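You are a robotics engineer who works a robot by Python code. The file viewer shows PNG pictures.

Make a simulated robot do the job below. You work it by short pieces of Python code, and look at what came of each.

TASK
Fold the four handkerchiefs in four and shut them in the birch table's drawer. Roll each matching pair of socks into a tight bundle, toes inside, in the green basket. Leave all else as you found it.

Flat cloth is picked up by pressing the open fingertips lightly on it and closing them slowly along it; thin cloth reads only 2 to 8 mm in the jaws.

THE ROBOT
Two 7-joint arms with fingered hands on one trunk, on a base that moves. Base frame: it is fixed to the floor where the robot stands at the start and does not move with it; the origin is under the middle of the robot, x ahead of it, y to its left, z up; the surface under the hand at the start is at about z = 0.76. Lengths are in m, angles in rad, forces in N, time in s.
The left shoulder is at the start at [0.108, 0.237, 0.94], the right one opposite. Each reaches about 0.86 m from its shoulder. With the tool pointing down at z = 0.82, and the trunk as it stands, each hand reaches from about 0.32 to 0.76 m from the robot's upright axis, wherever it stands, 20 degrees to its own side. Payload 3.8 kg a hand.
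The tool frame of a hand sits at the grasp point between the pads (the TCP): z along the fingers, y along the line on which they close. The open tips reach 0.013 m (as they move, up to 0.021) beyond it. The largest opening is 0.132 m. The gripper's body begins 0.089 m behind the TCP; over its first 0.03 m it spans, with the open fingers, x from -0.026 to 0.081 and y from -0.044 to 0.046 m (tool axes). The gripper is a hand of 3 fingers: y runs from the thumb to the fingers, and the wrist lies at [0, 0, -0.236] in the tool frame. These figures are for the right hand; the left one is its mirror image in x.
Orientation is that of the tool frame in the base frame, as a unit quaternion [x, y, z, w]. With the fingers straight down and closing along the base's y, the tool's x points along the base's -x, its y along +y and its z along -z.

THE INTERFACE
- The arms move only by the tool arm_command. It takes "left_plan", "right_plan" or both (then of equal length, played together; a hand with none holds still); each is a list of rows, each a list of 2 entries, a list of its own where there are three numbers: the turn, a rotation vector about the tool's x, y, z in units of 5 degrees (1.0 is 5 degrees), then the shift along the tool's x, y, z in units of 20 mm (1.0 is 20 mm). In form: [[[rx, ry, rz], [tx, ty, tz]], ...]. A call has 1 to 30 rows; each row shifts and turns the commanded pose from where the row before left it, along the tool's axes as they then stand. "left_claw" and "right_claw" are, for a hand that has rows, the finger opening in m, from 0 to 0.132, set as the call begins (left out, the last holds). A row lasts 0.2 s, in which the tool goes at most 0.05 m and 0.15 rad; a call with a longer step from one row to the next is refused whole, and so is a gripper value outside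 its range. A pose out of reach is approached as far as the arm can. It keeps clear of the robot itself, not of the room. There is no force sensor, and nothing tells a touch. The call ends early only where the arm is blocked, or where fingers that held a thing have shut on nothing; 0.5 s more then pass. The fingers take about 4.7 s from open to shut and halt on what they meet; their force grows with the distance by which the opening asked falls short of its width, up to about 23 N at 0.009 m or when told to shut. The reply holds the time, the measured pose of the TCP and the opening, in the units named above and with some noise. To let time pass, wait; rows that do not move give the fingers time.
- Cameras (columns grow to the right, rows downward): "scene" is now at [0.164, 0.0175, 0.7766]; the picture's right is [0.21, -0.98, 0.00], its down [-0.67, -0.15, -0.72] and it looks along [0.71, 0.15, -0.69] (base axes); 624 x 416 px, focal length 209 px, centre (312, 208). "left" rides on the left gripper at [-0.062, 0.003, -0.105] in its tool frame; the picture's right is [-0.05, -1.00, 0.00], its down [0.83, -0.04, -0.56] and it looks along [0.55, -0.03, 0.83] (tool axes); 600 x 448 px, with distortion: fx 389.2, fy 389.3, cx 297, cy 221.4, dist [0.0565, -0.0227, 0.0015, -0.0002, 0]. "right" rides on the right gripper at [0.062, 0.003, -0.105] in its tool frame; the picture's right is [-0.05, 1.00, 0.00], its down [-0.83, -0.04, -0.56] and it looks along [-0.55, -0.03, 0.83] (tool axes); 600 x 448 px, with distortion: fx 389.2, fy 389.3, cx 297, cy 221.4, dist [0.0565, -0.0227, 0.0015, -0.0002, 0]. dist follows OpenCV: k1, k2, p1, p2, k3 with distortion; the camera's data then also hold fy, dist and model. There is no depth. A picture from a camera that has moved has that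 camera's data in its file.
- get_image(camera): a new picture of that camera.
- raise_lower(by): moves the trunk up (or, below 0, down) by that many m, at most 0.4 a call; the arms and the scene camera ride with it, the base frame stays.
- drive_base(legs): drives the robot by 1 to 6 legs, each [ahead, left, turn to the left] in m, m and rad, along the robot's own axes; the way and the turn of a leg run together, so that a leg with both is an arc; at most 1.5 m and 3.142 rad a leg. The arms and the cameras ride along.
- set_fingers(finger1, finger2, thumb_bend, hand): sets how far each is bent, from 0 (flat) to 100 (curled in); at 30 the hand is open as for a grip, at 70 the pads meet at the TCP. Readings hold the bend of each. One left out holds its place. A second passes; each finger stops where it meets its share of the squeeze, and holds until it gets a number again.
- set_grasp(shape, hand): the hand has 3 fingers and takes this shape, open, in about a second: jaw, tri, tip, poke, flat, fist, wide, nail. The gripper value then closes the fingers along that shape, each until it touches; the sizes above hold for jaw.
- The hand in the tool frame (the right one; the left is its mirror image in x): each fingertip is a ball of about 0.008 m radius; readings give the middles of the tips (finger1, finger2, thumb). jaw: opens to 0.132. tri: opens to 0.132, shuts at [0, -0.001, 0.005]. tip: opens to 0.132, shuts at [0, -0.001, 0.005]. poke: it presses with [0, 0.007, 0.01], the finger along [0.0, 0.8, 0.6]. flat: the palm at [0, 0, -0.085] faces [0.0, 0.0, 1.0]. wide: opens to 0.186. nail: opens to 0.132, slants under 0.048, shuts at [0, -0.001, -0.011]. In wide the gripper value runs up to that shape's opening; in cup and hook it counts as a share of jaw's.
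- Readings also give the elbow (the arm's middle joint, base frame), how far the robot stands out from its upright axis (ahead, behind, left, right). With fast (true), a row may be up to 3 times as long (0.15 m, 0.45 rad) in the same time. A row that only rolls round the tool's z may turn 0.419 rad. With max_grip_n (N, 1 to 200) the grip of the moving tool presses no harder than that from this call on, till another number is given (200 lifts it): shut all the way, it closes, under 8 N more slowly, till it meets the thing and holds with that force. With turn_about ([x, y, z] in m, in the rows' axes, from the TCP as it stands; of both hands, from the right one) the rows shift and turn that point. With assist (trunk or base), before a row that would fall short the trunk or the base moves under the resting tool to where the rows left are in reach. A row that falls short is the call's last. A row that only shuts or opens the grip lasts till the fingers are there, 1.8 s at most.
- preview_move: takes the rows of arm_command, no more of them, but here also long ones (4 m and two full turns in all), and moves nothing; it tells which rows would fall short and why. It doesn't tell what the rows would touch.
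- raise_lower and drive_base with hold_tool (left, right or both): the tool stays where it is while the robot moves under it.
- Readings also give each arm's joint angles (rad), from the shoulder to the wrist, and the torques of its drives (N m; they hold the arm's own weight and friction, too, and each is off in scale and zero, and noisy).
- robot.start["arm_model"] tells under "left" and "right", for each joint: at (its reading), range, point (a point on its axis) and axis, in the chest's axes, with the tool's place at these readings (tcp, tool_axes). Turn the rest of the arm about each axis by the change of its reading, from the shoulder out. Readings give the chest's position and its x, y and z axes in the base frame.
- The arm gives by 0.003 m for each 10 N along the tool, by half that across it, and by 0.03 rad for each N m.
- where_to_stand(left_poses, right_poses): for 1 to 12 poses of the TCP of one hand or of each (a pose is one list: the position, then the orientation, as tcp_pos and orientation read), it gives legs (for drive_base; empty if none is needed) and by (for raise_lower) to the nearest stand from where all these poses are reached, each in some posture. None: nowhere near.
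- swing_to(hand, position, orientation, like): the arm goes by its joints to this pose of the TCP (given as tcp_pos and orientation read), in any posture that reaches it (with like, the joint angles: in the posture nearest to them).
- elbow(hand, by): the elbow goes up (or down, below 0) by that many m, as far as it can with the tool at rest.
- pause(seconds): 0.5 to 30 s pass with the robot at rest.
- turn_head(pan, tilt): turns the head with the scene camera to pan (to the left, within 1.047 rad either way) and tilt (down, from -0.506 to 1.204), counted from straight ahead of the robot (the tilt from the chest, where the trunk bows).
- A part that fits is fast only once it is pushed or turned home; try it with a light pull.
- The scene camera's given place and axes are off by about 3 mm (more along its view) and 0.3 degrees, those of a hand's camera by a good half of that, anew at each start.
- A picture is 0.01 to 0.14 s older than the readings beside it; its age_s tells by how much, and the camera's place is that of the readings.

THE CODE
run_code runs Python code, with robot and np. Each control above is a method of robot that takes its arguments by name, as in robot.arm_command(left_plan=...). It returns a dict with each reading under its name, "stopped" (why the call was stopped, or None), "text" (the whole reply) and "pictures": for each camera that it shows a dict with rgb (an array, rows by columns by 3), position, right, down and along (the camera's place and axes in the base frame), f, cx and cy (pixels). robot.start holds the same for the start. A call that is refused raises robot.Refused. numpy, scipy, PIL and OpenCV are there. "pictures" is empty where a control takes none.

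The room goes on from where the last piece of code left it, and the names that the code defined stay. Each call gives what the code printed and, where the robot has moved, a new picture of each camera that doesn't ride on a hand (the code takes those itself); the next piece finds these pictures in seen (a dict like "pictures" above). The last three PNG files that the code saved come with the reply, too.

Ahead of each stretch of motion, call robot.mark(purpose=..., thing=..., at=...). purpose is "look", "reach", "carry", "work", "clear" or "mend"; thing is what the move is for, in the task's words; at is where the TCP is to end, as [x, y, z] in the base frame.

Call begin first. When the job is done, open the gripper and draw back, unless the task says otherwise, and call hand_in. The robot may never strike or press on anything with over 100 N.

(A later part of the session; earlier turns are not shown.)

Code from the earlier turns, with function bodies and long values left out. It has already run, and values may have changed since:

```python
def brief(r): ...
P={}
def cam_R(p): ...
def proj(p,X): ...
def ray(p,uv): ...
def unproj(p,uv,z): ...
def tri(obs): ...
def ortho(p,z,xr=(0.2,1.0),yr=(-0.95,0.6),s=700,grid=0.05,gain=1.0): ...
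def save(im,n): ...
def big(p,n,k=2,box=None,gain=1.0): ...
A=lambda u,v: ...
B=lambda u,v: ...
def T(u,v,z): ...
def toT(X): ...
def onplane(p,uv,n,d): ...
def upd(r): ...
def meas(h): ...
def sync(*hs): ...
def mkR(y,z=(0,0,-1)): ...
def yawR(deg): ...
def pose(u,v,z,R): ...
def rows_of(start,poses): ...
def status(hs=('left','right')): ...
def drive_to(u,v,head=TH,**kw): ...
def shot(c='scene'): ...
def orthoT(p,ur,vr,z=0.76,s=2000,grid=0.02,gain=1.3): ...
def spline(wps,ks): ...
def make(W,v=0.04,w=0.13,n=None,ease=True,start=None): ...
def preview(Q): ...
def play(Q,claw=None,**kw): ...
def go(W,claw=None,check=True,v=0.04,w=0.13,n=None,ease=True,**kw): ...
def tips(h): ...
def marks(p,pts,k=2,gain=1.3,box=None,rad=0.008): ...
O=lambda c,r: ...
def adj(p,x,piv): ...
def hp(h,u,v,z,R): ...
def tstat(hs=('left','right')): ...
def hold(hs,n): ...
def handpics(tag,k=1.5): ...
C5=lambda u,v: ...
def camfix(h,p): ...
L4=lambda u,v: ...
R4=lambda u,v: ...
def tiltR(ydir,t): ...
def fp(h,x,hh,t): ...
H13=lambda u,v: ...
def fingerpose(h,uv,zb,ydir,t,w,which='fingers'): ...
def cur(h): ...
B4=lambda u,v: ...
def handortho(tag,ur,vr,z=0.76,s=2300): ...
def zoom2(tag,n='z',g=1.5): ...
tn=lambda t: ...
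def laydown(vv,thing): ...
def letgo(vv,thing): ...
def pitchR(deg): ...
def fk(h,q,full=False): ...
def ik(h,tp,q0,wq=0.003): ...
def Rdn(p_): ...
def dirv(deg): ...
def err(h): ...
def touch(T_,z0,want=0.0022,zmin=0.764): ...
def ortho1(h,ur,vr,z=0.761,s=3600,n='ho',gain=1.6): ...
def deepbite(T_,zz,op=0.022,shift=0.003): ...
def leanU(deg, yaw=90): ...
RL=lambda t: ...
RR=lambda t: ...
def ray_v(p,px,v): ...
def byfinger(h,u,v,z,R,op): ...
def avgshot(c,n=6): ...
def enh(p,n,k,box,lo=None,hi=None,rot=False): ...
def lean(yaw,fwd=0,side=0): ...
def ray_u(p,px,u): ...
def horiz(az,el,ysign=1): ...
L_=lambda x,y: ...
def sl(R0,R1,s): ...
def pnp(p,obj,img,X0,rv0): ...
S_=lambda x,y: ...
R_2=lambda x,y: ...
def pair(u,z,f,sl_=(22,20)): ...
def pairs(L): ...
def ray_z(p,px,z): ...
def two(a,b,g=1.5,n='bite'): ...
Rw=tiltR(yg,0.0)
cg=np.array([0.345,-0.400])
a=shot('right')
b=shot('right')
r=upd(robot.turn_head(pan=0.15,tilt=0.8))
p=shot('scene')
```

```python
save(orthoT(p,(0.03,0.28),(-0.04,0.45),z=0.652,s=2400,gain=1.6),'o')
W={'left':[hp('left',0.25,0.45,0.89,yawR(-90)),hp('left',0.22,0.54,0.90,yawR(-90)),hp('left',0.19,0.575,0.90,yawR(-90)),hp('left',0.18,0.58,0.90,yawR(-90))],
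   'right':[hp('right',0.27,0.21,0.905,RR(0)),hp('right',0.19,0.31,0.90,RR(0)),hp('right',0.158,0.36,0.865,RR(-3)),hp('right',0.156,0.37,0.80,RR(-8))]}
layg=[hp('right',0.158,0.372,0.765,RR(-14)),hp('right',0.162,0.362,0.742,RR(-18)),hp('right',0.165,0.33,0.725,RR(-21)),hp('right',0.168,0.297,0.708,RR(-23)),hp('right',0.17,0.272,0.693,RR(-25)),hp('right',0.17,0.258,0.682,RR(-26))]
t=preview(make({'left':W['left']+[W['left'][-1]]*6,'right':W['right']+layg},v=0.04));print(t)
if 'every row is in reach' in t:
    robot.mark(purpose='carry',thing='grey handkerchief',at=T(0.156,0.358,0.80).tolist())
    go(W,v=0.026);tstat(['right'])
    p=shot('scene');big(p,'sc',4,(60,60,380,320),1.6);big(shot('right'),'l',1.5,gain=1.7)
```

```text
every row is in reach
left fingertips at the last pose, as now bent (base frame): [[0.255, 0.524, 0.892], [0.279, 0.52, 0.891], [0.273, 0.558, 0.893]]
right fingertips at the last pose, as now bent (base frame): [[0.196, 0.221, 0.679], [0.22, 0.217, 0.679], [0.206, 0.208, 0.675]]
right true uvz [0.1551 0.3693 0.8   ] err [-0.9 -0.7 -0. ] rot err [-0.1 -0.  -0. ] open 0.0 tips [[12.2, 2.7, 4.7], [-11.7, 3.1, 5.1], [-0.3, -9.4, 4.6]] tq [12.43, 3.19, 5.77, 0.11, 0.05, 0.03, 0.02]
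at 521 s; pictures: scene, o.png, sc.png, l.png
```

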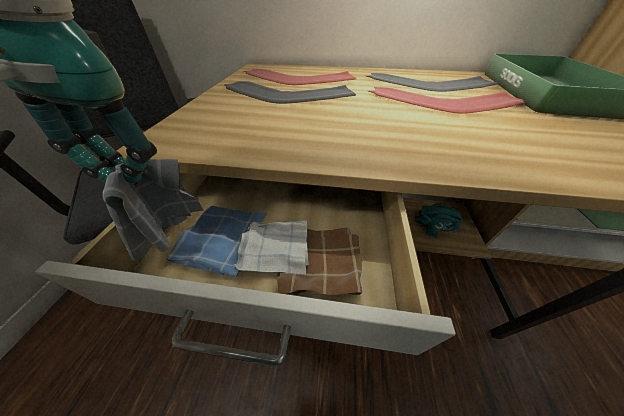

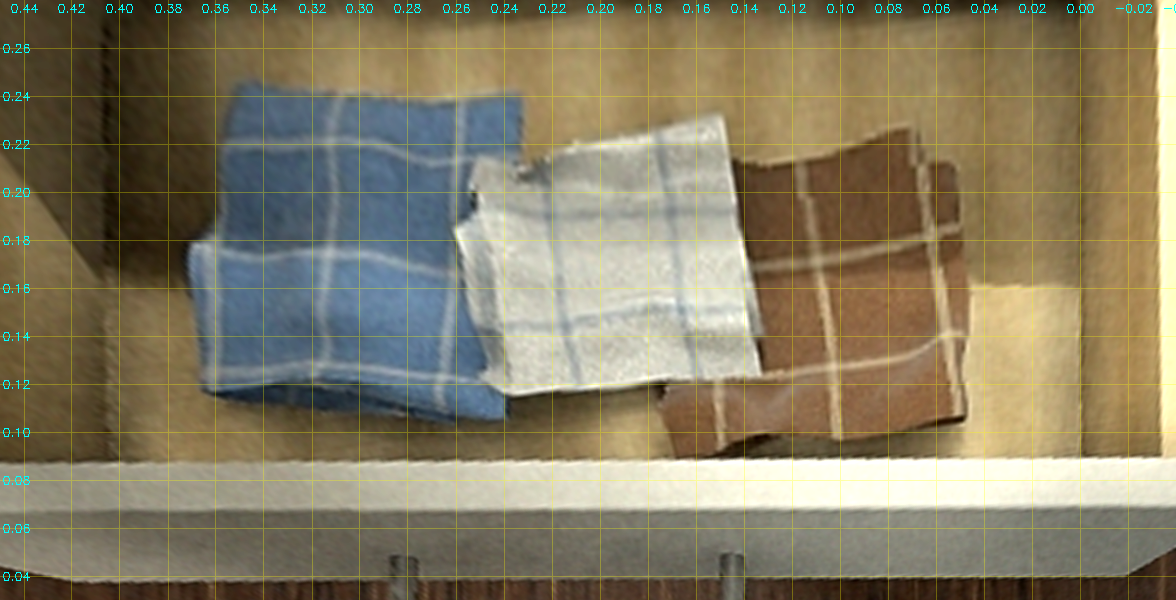

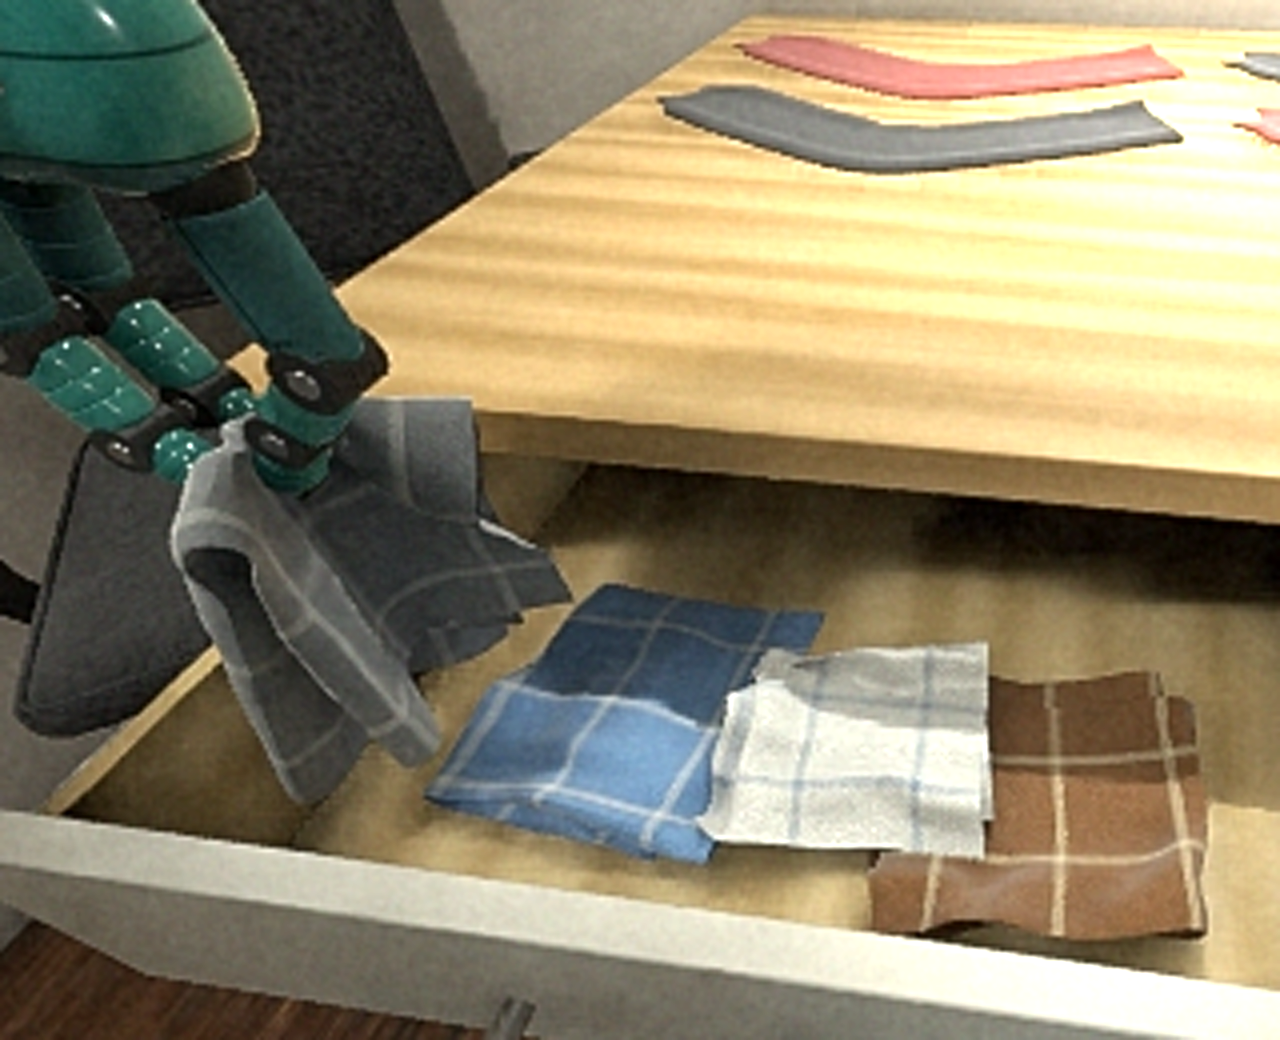

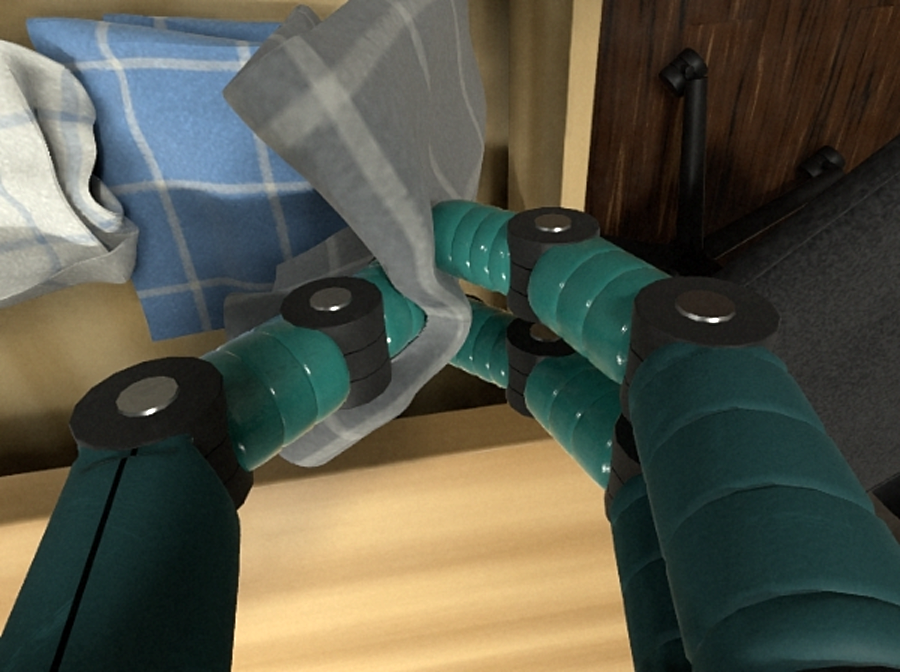

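```python
layg=[hp('right',0.159,0.374,0.775,RR(-20)),hp('right',0.163,0.37,0.745,RR(-28)),hp('right',0.166,0.335,0.724,RR(-29)),hp('right',0.168,0.295,0.711,RR(-29)),hp('right',0.169,0.26,0.70,RR(-29)),hp('right',0.17,0.24,0.690,RR(-29))]
robot.mark(purpose='carry',thing='grey handkerchief',at=T(0.17,0.228,0.69).tolist())
r=go({'right':layg},v=0.015,w=0.08);tstat(['right'])
p=shot('scene');big(p,'sc',5,(110,130,370,320),1.6);big(shot('right'),'l',2,gain=1.7)
```

```text
right true uvz [0.1694 0.2386 0.6902] err [-0.6 -1.4  0.2] rot err [-0.1  0.5 -0.2] open 0.0 tips [[12.2, 2.7, 4.7], [-11.7, 3.1, 5.1], [-0.3, -9.4, 4.6]] tq [13.05, 2.28, 6.21, 1.95, 0.03, 0.36, 0.03]
at 524 s; pictures: scene, sc.png, l.png
```

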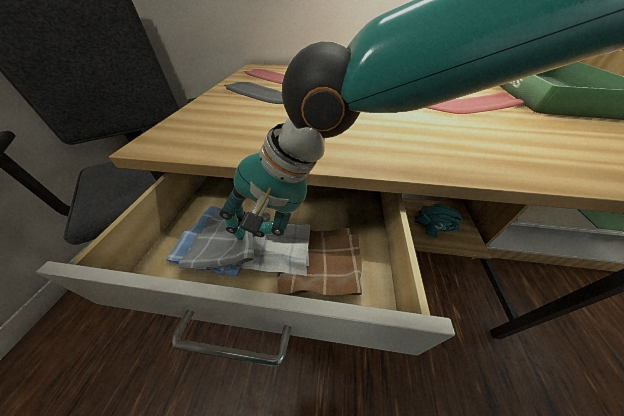

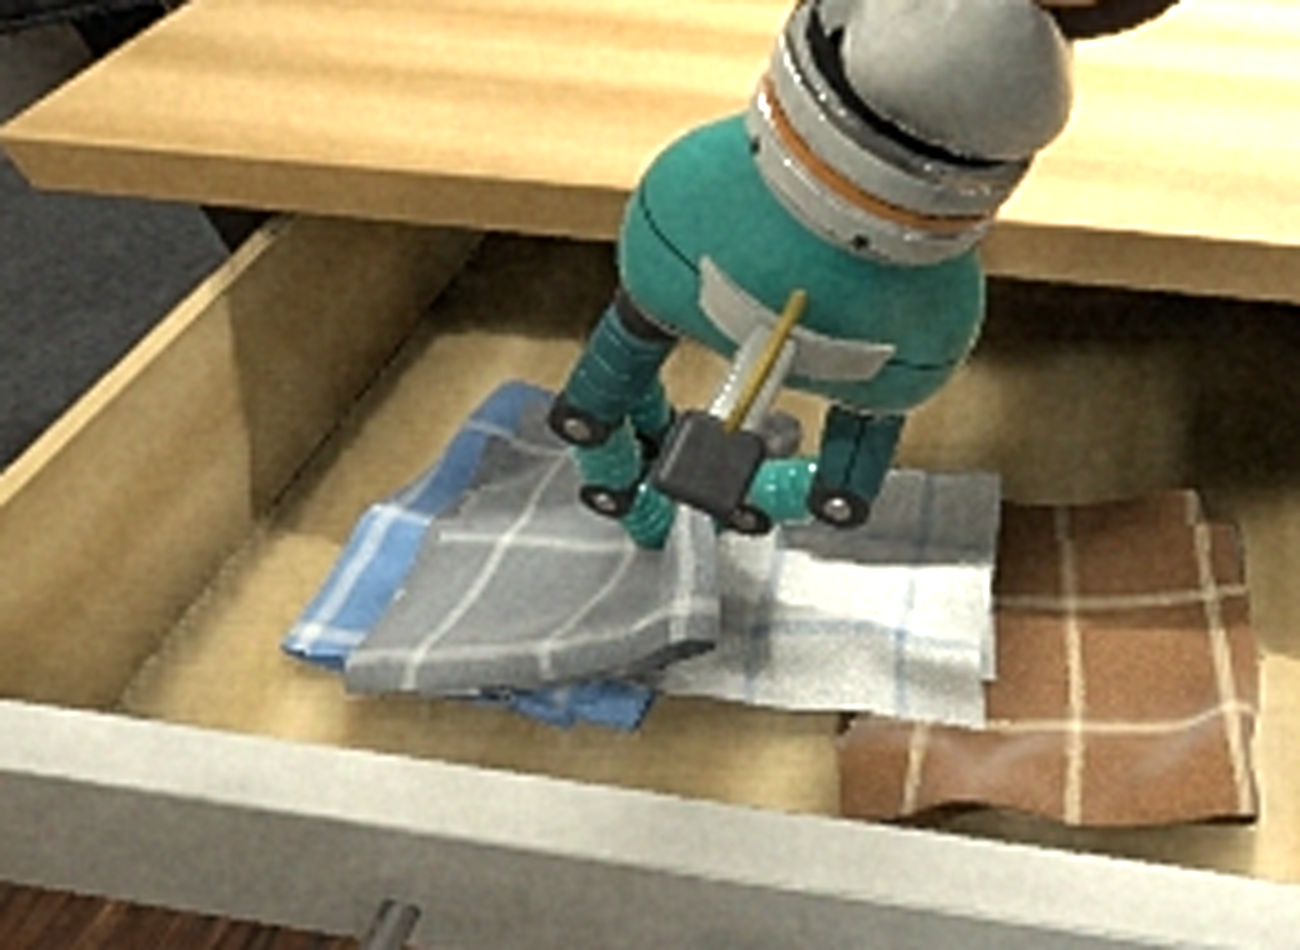

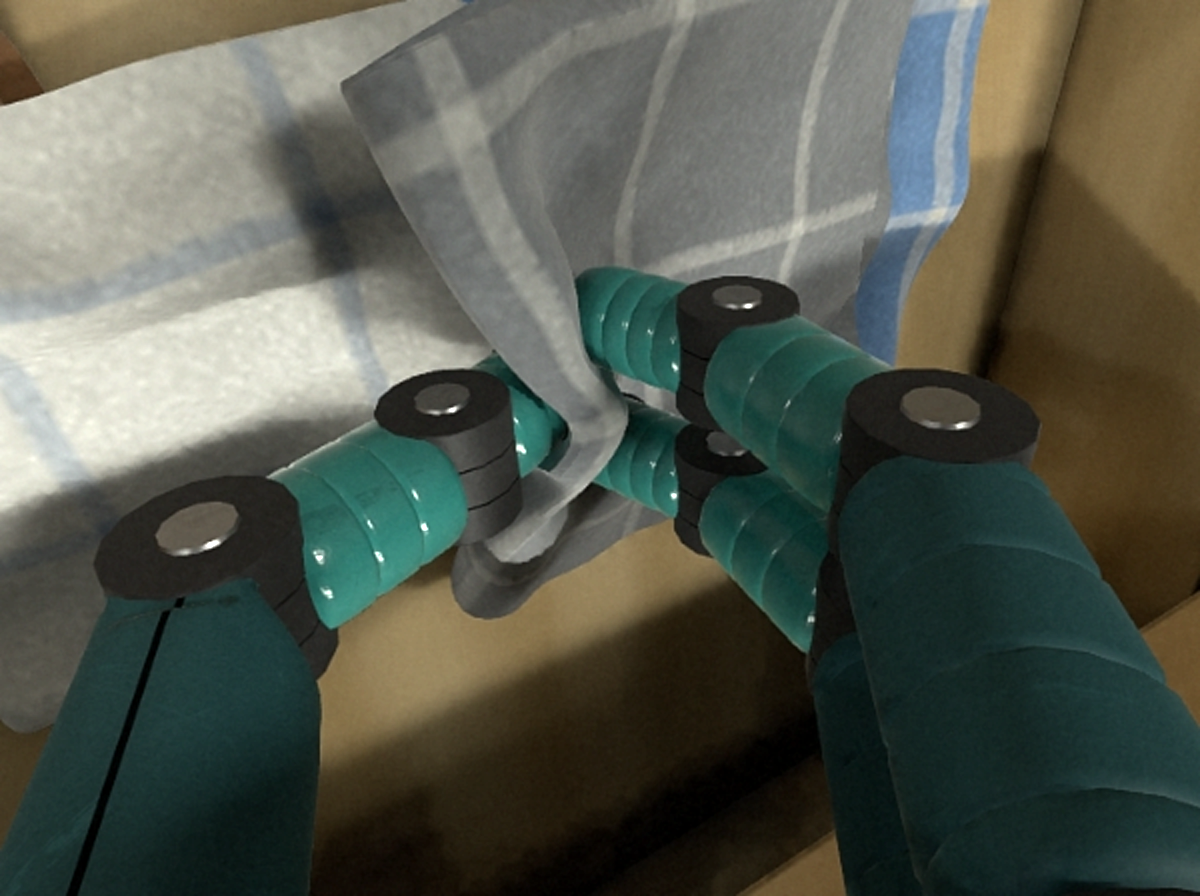

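```python
robot.mark(purpose='clear',thing='grey handkerchief',at=T(0.16,0.17,0.83).tolist())
play(make({'right':[hp('right',0.17,0.232,0.687,RR(-15))]},n=3,ease=False),claw={'right':0.015})
play(make({'right':[hp('right',0.17,0.218,0.685,RR(-3)),hp('right',0.17,0.196,0.686,RR(6))]},v=0.012,w=0.07))
play(make({'right':[hp('right',0.17,0.192,0.715,RR(6)),hp('right',0.15,0.185,0.775,RR(2)),hp('right',0.125,0.17,0.83,RR(0))]},v=0.03),claw={'right':0.03})
p=avgshot('scene',4);big(p,'sc',6,(140,170,380,310),1.6)
pr=camfix('right',shot('right'));big(pr,'l',2,gain=1.5)
save(orthoT(p,(0.07,0.28),(0.02,0.42),z=0.662,s=3000,gain=1.6),'o')
```

```text
at 529 s; pictures: scene, sc.png, l.png, o.png
```

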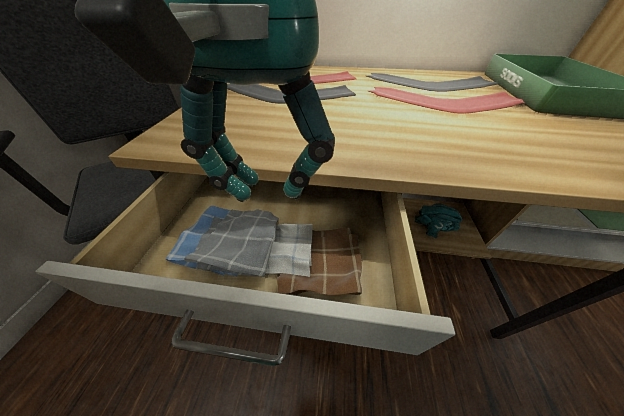

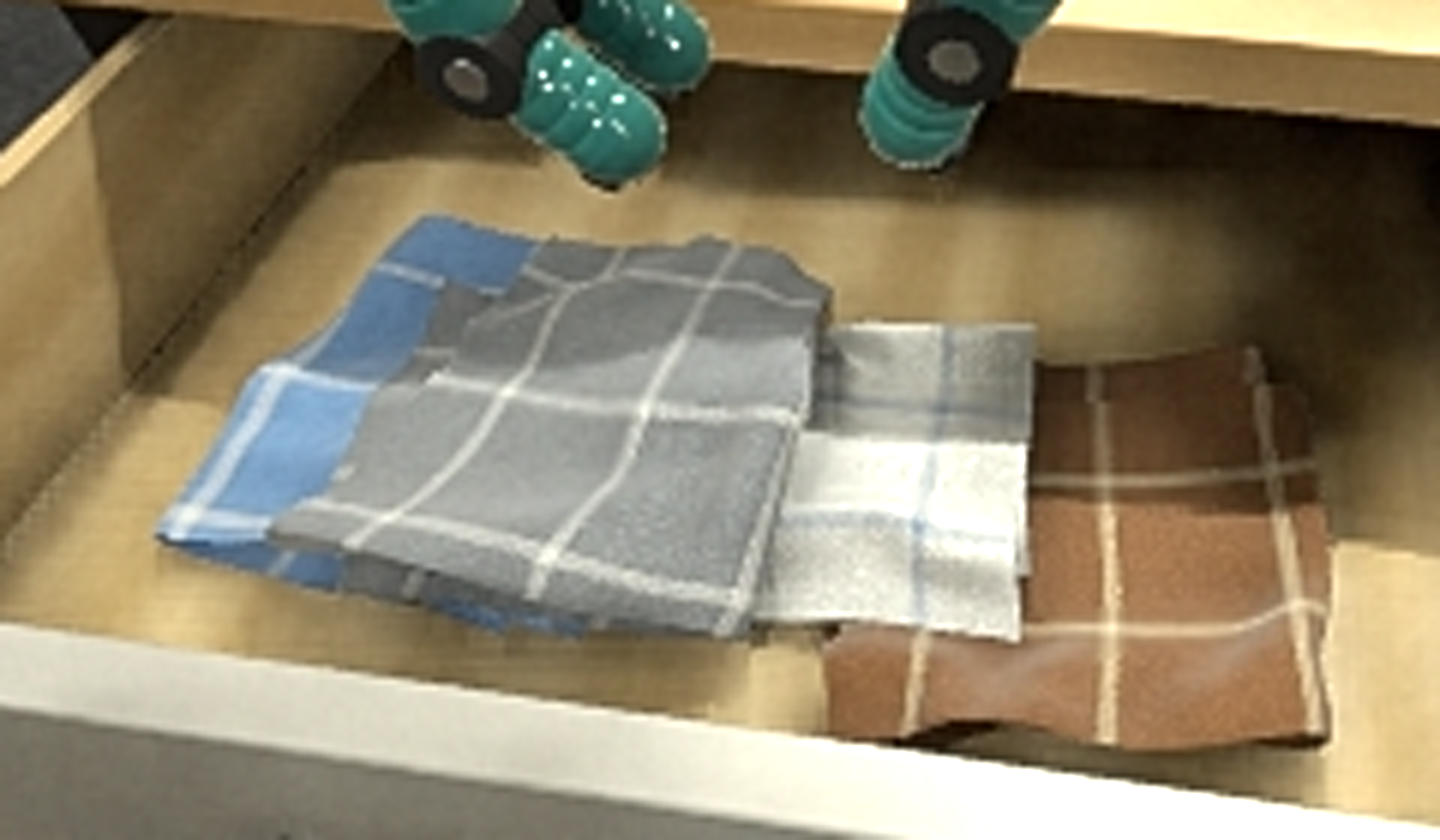

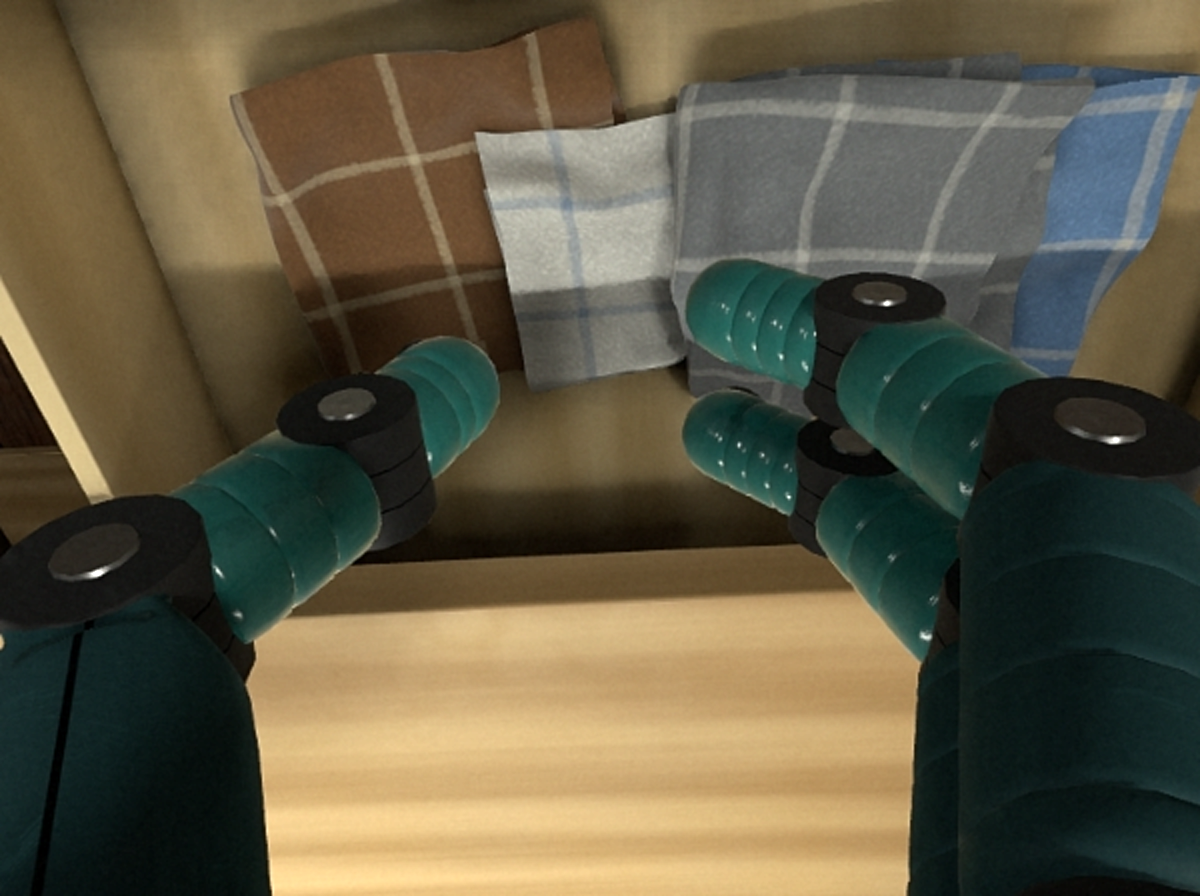

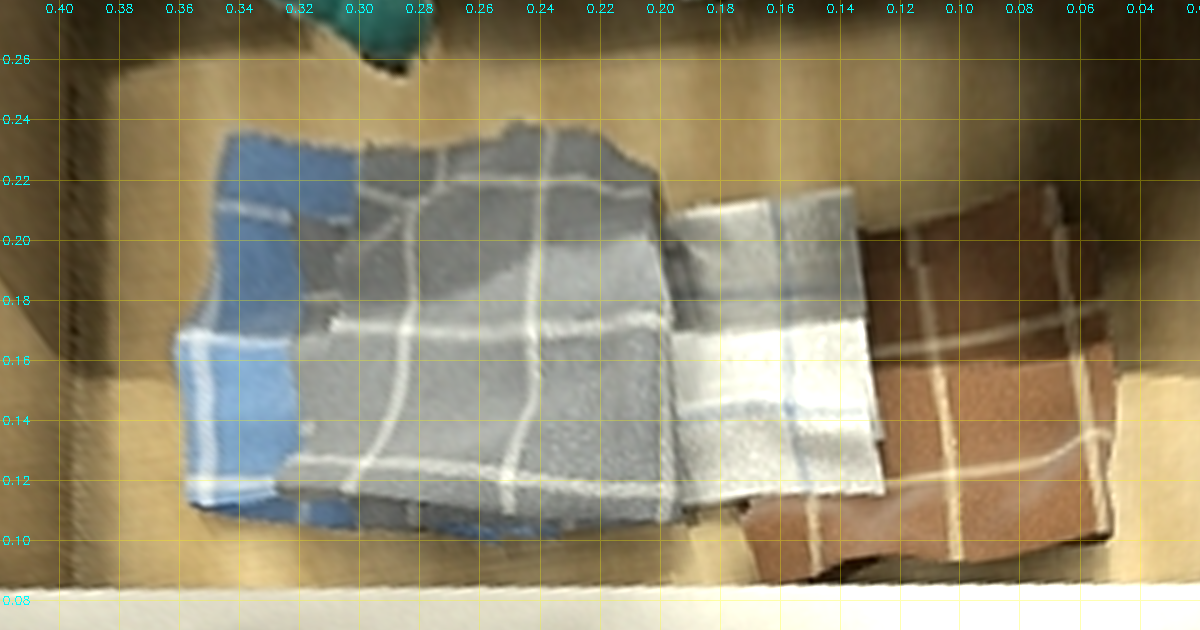

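```python
S_=lambda x,y:np.array([140+x/6-0.42,170+y/6-0.42]);R_2=lambda x,y:np.array([x/2-.25,y/2-.25])
for a,b in[((648,413),(805,258)),((505,392),(928,262)),((556,556),(845,108)),((385,520),(985,118)),((795,420),(683,264)),((745,598),(686,118)),((922,522),(570,200)),((1108,630),(413,160))]:
    X,e=tri([(p,S_(*a)),(pr,R_2(*b))]);print(toT(X).round(3),e)
def push(h,u,v,z,pitch,az=0):
    a=np.radians(pitch);b=np.radians(az)
    R=mkR(np.array([-np.sin(b),np.cos(b),0])*(1 if h=='right' else -1),[np.cos(a)*np.cos(b),np.cos(a)*np.sin(b),-np.sin(a)]);return hp(h,u,v,z,R)
for h,v in[('right',0.06),('left',0.36)]:
    c=cur(h)
    W={h:[push(h,0.06,(v+c[1])/2,0.83,82),push(h,0.005,v,0.77,70),push(h,0.012,v,0.70,62),push(h,0.12,v,0.69,45),push(h,0.2,v,0.685,30),push(h,0.26,v,0.682,22)]}
    Q=make(W,v=0.045);print(len(Q[h]),preview(Q))
```

```text
[0.172 0.244 0.656] [array([-0.1,  0. ]), array([-0.2,  0.1])]
[0.18  0.294 0.648] [array([ 0.3, -0.1]), array([ 0.7, -0.5])]
[0.12  0.249 0.663] [array([-0.7,  0.3]), array([-1.5,  1.1])]
[0.125 0.297 0.663] [array([ 0.8, -0.2]), array([ 2. , -1.2])]
[0.168 0.197 0.668] [array([-0.4,  0.2]), array([-0.8,  0.7])]
[0.122 0.2   0.651] [array([-0.1,  0.1]), array([-0.2,  0.2])]
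[0.146 0.158 0.658] [array([-0.7,  0.5]), array([-1.3,  1.4])]
[0.132 0.103 0.643] [array([ 0.5, -0.4]), array([ 0.9, -1.2])]
14 right hand would fall short: row 3, 4, 5, 6, 7, 8 (row 3: the arm would meet the robot's body; short by 0.007 m and 0.017 rad; another posture of the arm reaches the last pose; with assist the robot looks for a place from which the rows are in reach)
right fingertips at the last pose, as now bent (base frame): [[0.268, 0.027, 0.67], [0.277, 0.025, 0.692], [0.264, -0.02, 0.681]]
17 left hand would fall short: row 5, 6, 7, 8, 9, 10 (row 5: joint 4 at its end (1 is at the shoulder); short by 0.029 m and 0.017 rad; another posture of the arm reaches the last pose; with assist the robot looks for a place from which the rows are in reach)
left fingertips at the last pose, as now bent (base frame): [[0.31, 0.292, 0.666], [0.32, 0.29, 0.688], [0.319, 0.328, 0.677]]
at 529 s; pictures: scene
```

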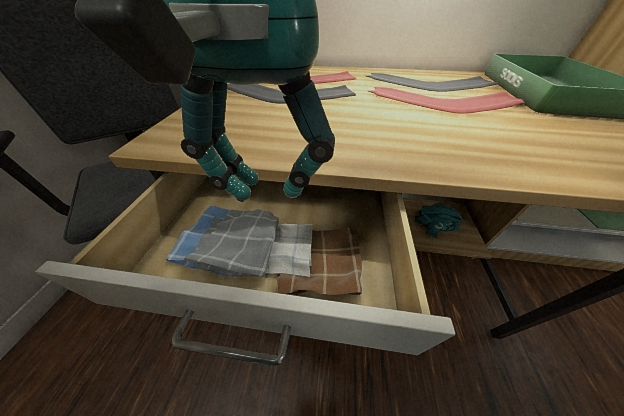

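```python
P['socks0']=p
print([k for k in P if 'sock' in k.lower() or 'start' in k.lower()])
s0=robot.start['pictures']
for k in s0: print(k,toT(s0[k]['position']).round(3))
save(orthoT(s0['scene'],(0.45,0.98),(-0.62,0.52),z=0.763,s=1400,grid=0.05,gain=1.3),'o')
print(list(P.keys()))
```

```text
['socks0']
scene [0.159 0.044 0.777]
right [0.38 0.01 0.96]
left [0.469 0.499 0.916]
['s0', 's1', 'left1', 'right1', 'st', 'right0', 'w0', 'w1scene', 'w1left', 'w1right', 'w2left', 'w2right', 'w3left', 'w3right', 'w3', 'w4left', 'w4right', 'w4', 'w5r', 'w5l', 'w6r', 'w7r', 'w8l', 'w9l', 'w10left', 'w10right', 'w11left', 'w11right', 'w12left', 'w12right', 'w13left', 'w13right', 'w14left', 'w14right', 'w15left', 'w15right', 'w16left', 'w16right', 'w16', 'w17left', 'w17right', 'w17', 'w18left', 'w18right', 'w18', 'w19left', 'w19right', 'w19', 'w20left', 'w20right', 'w20', 'b0', 'b1left', 'b1right', 'b2left', 'b2right', 'b3left', 'b3right', 'b4left', 'b4right', 'b5left', 'b5right', 'b6left', 'b6right', 'b7left', 'b7right', 'b8left', 'b8right', 'b9left', 'b9right', 'b10left', 'b10right', 'b11left', 'b11right', 'b12left', 'b12right', 'b13left', 'b13right', 'b14left', 'b14right', 'r0', 'r1left', 'r1right', 'r2left', 'r2right', 'r3left', 'r3right', 'r4left', 'r4right', 'r5left', 'r5right', 'r6left', 'r6right', 'r7left', 'r7right', 'r8left', 'r8right', 'r9left', 'r9right', 'g0', 'g1left', 'g1right', 'g2left', 'g2right', 'g3left', 'g3right', 'g4left', 'g4right', 'g5left', 'g5right', 'g6left', 'g6right', 'd0', 'd1left', 'd1right', 'd2', 'd3left', 'd3right', 'lastright', 'preright', 'postright', 'g7', 'g8', 'g9', 'lastleft', 'q1left', 'q1right', 'gleft', 'gright', 'preleft', 'postleft', 'greytop', 'greysc', 'greytop2', 'socks0']
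at 529 s; pictures: o.png
```

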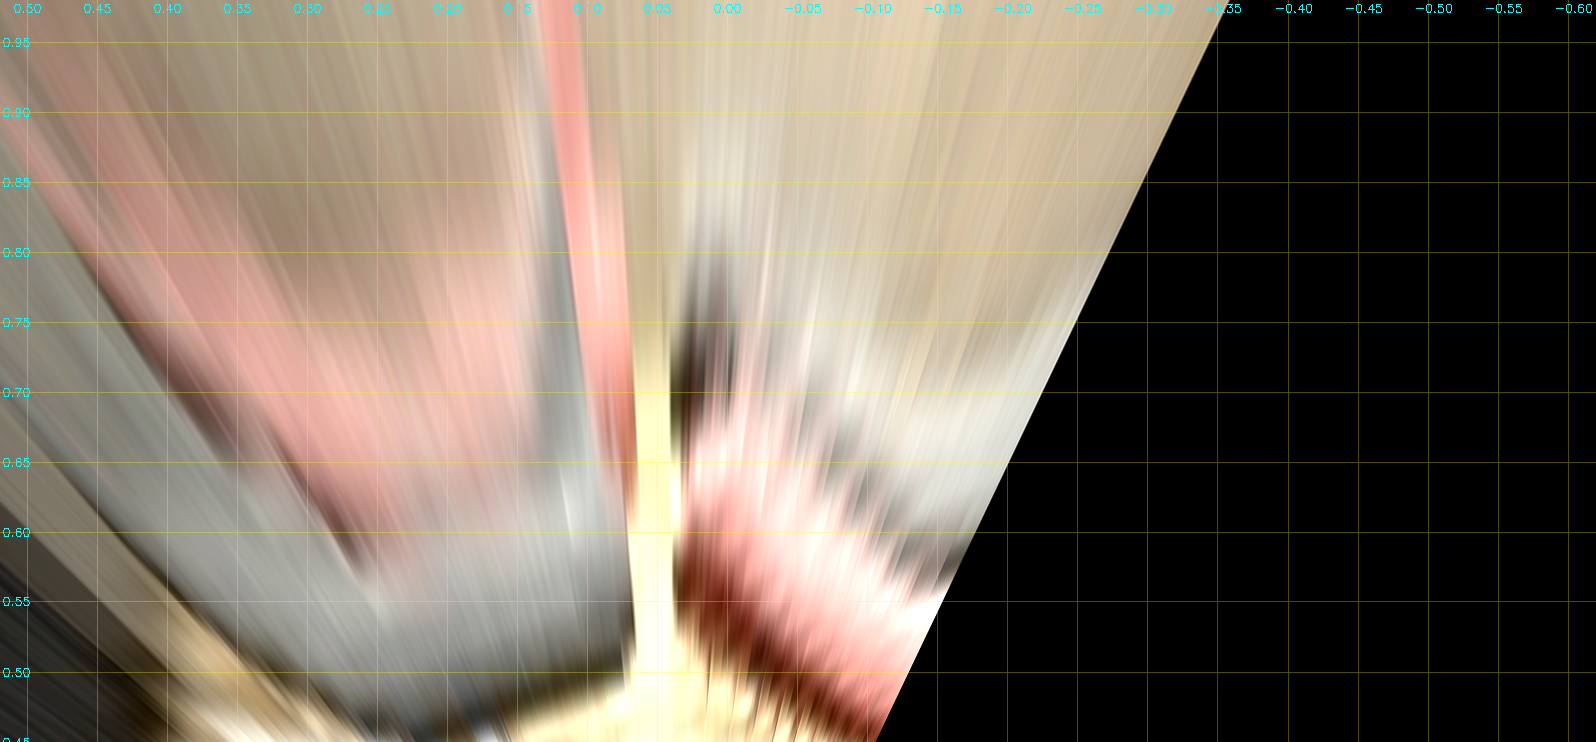

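```python
for k in['s1','st','w0','b0','r0','g0','socks0']:
    try: print(k,toT(P[k]['position']).round(3))
    except Exception as e: print(k,e)
save(np.vstack([orthoT(P['s1'],(0.45,0.95),(-0.62,0.52),z=0.763,s=1400,grid=0.05,gain=1.2),orthoT(P['socks0'],(0.45,0.95),(-0.62,0.52),z=0.763,s=1400,grid=0.05,gain=1.2)]),'o')
big(s0['right'],'r0',2,None,1.3);big(s0['left'],'l0',2,None,1.3)
```

```text
s1 [ 0.185 -0.009  1.044]
st [0.159 0.044 0.777]
w0 [0.114 0.326 1.037]
b0 [0.113 0.086 1.037]
r0 [ 0.121 -0.197  1.037]
g0 [ 0.116 -0.482  1.037]
socks0 [-0.027  0.1    0.957]
at 529 s; pictures: o.png, r0.png, l0.png
```

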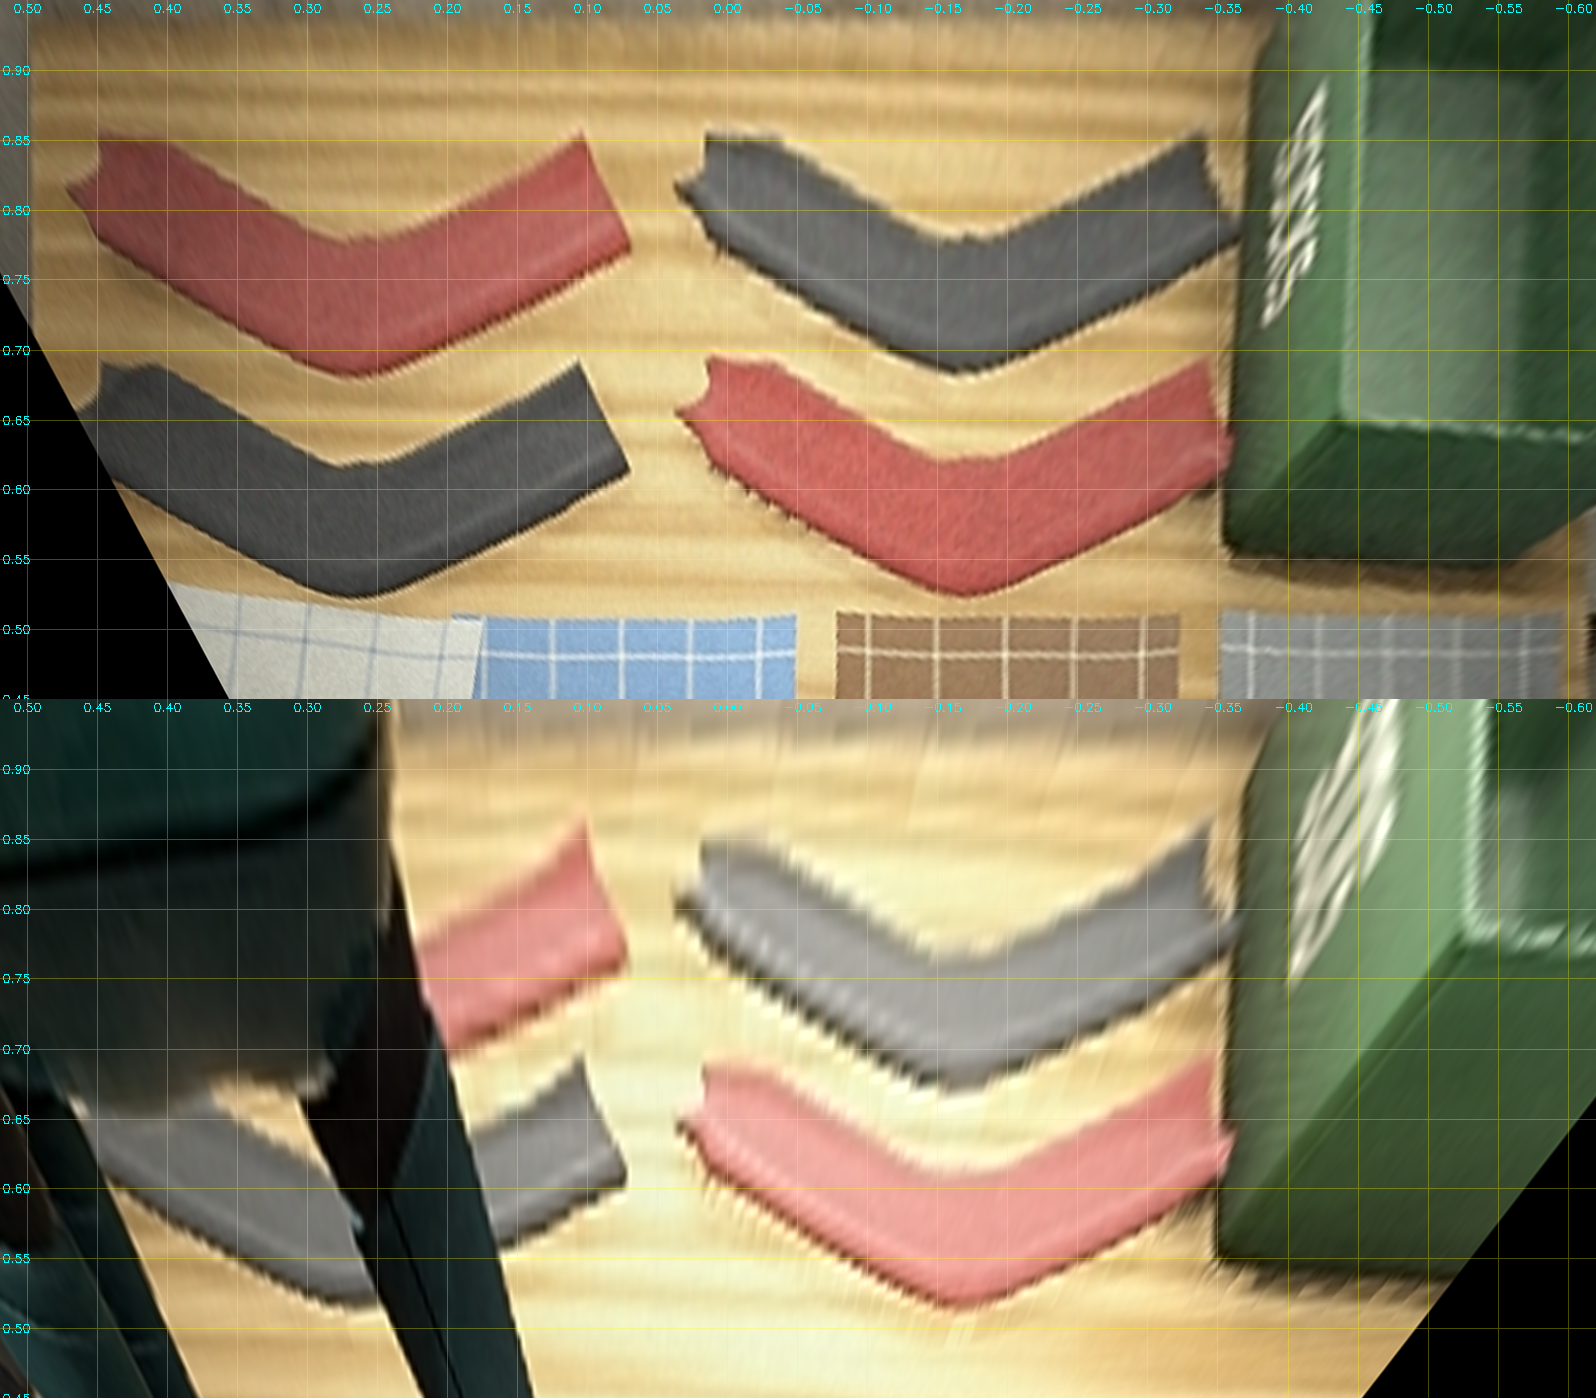

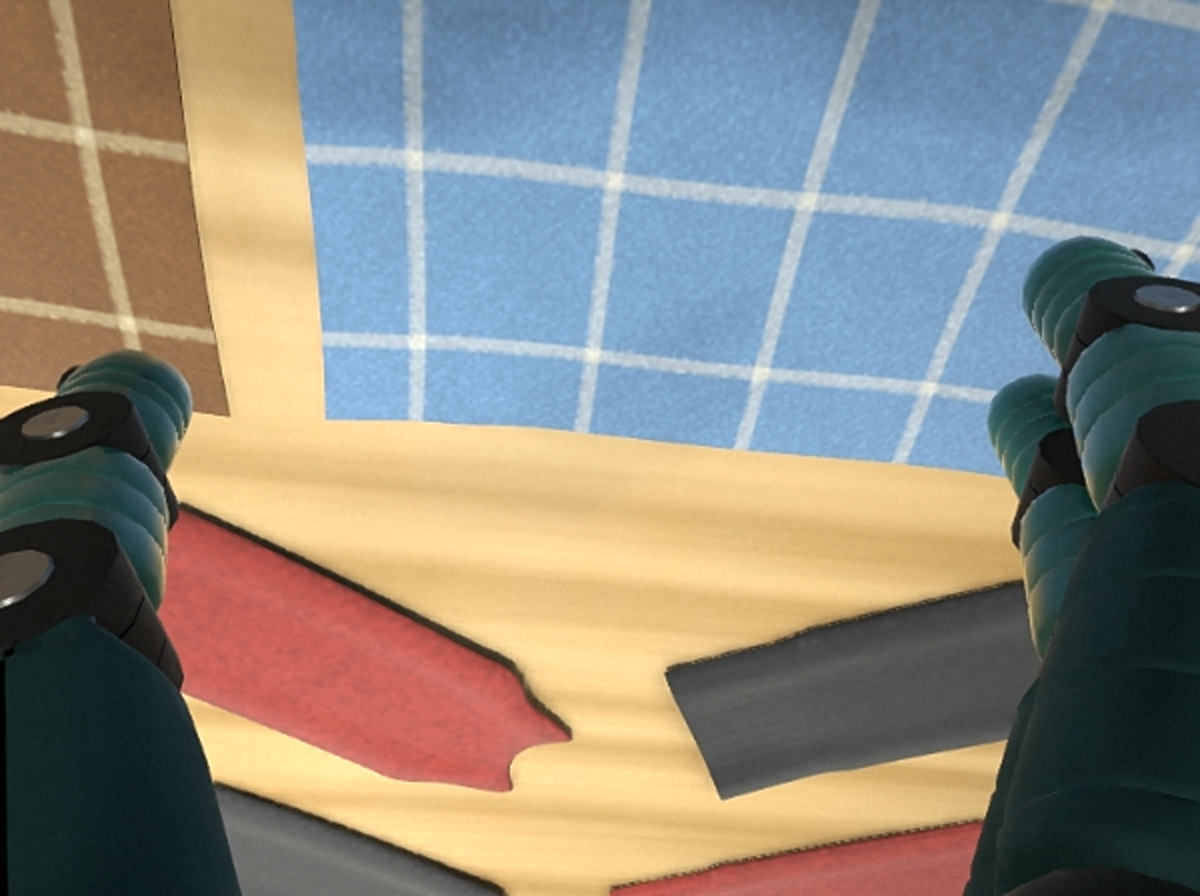

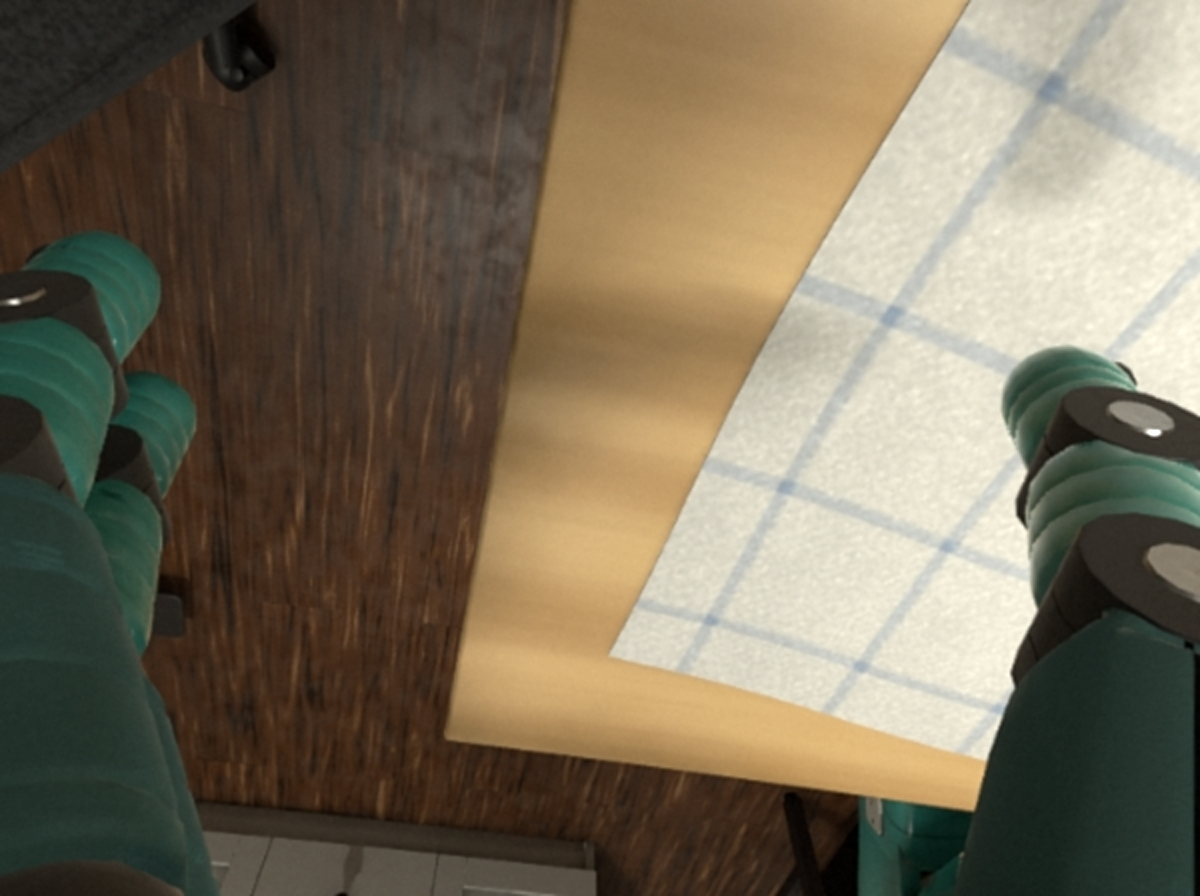

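```python
robot.mark(purpose='reach',thing="birch table's drawer",at=T(0.02,0.32,0.70).tolist())
r=drive_to(-0.35,-0.04);print(r['stopped']);tstat()
h='left';v=0.325
Wp=[push(h,0.01,0.39,0.83,78),push(h,0.0,v+0.01,0.75,62),push(h,0.012,v,0.695,50)]
Wq=[push(h,0.11,v,0.688,40),push(h,0.19,v,0.685,29),push(h,0.25,v,0.683,22),push(h,0.262,v,0.683,21)]
Q=make({h:Wp+Wq},v=0.045);print(len(Q[h]),preview(Q))
p=shot('scene');big(p,'sc',2,None,1.4)
```

```text
base uv [-0.356 -0.033  0.   ] head 0.4
None
left true uvz [0.0301 0.4583 0.901 ] err [0. 0. 0.] rot err [0. 0. 0.] open 0.0192 tips [[-12.5, 18.0, 4.9], [12.1, 17.4, 6.4], [-0.5, -19.5, 4.2]] tq [4.43, 3.65, 5.53, -0.61, 0.03, 0.01, 0.07]
right true uvz [-0.02    0.0483  0.8311] err [0. 0. 0.] rot err [0. 0. 0.] open 0.0288 tips [[11.8, 23.2, 4.8], [-11.8, 23.0, 4.4], [0.2, -23.9, 4.1]] tq [12.89, 3.06, 6.54, 0.44, -0.09, 0.03, 0.03]
14 every row is in reach
left fingertips at the last pose, as now bent (base frame): [[0.307, 0.258, 0.666], [0.316, 0.256, 0.688], [0.316, 0.294, 0.678]]
at 532 s; pictures: scene, sc.png
```

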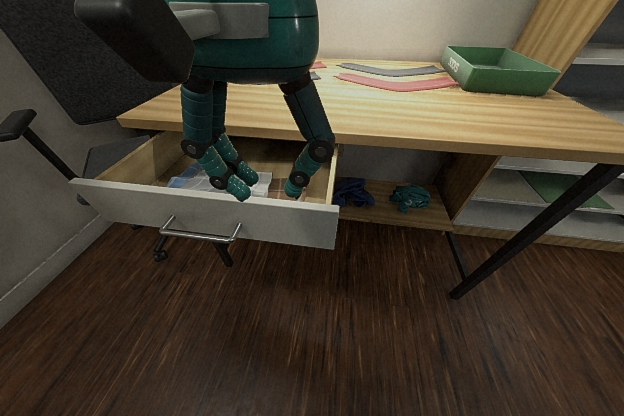

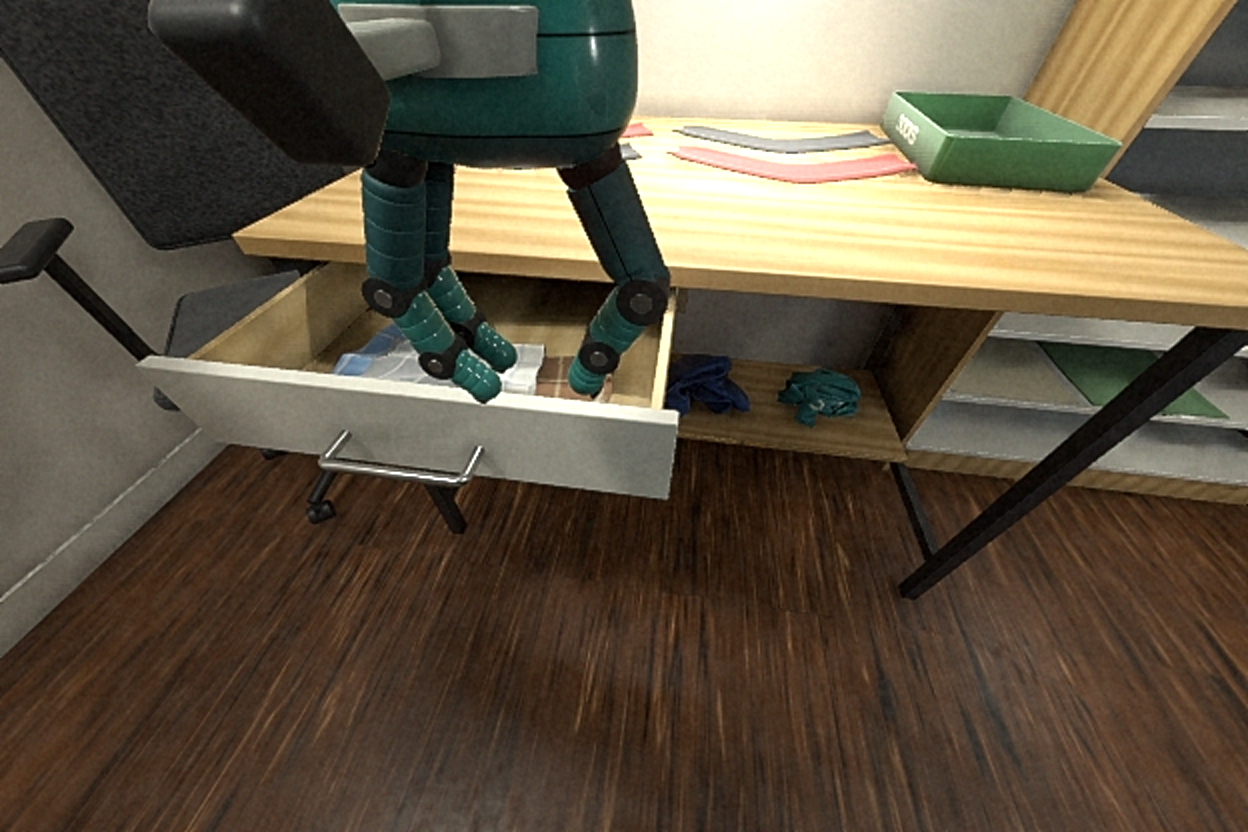

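```python
h='left';v=0.345
Wp=[push(h,0.012,0.40,0.83,78),push(h,0.0,v+0.008,0.75,62),push(h,0.012,v,0.695,50)]
robot.mark(purpose='reach',thing="birch table's drawer",at=T(0.012,v,0.695).tolist())
Wr=[hp('right',0.0,-0.04,0.84,RR(0)),hp('right',0.025,-0.15,0.855,RR(0)),hp('right',0.05,-0.25,0.86,RR(0))]
r=go({h:Wp,'right':Wr},v=0.035,claw={'left':0.012})
robot.mark(purpose='work',thing="birch table's drawer",at=T(0.256,v,0.683).tolist())
Wq=[push(h,0.11,v,0.688,40),push(h,0.19,v,0.685,29),push(h,0.247,v,0.683,22)]
r=go({h:Wq},v=0.018);tstat(['left'])
p=shot('scene');big(p,'sc',4,(60,80,400,260),1.5);big(shot('left'),'l',1.5,gain=1.3)
```

```text
left true uvz [0.2463 0.3448 0.6825] err [-0.7 -0.2 -0.5] rot err [ 0.   0.1 -0. ] open 0.012 tips [[-12.0, 14.2, 5.6], [12.7, 14.5, 5.2], [0.5, -14.9, 3.6]] tq [11.24, 8.67, 5.26, 0.52, -0.51, -0.8, 0.09]
at 538 s; pictures: scene, sc.png, l.png
```

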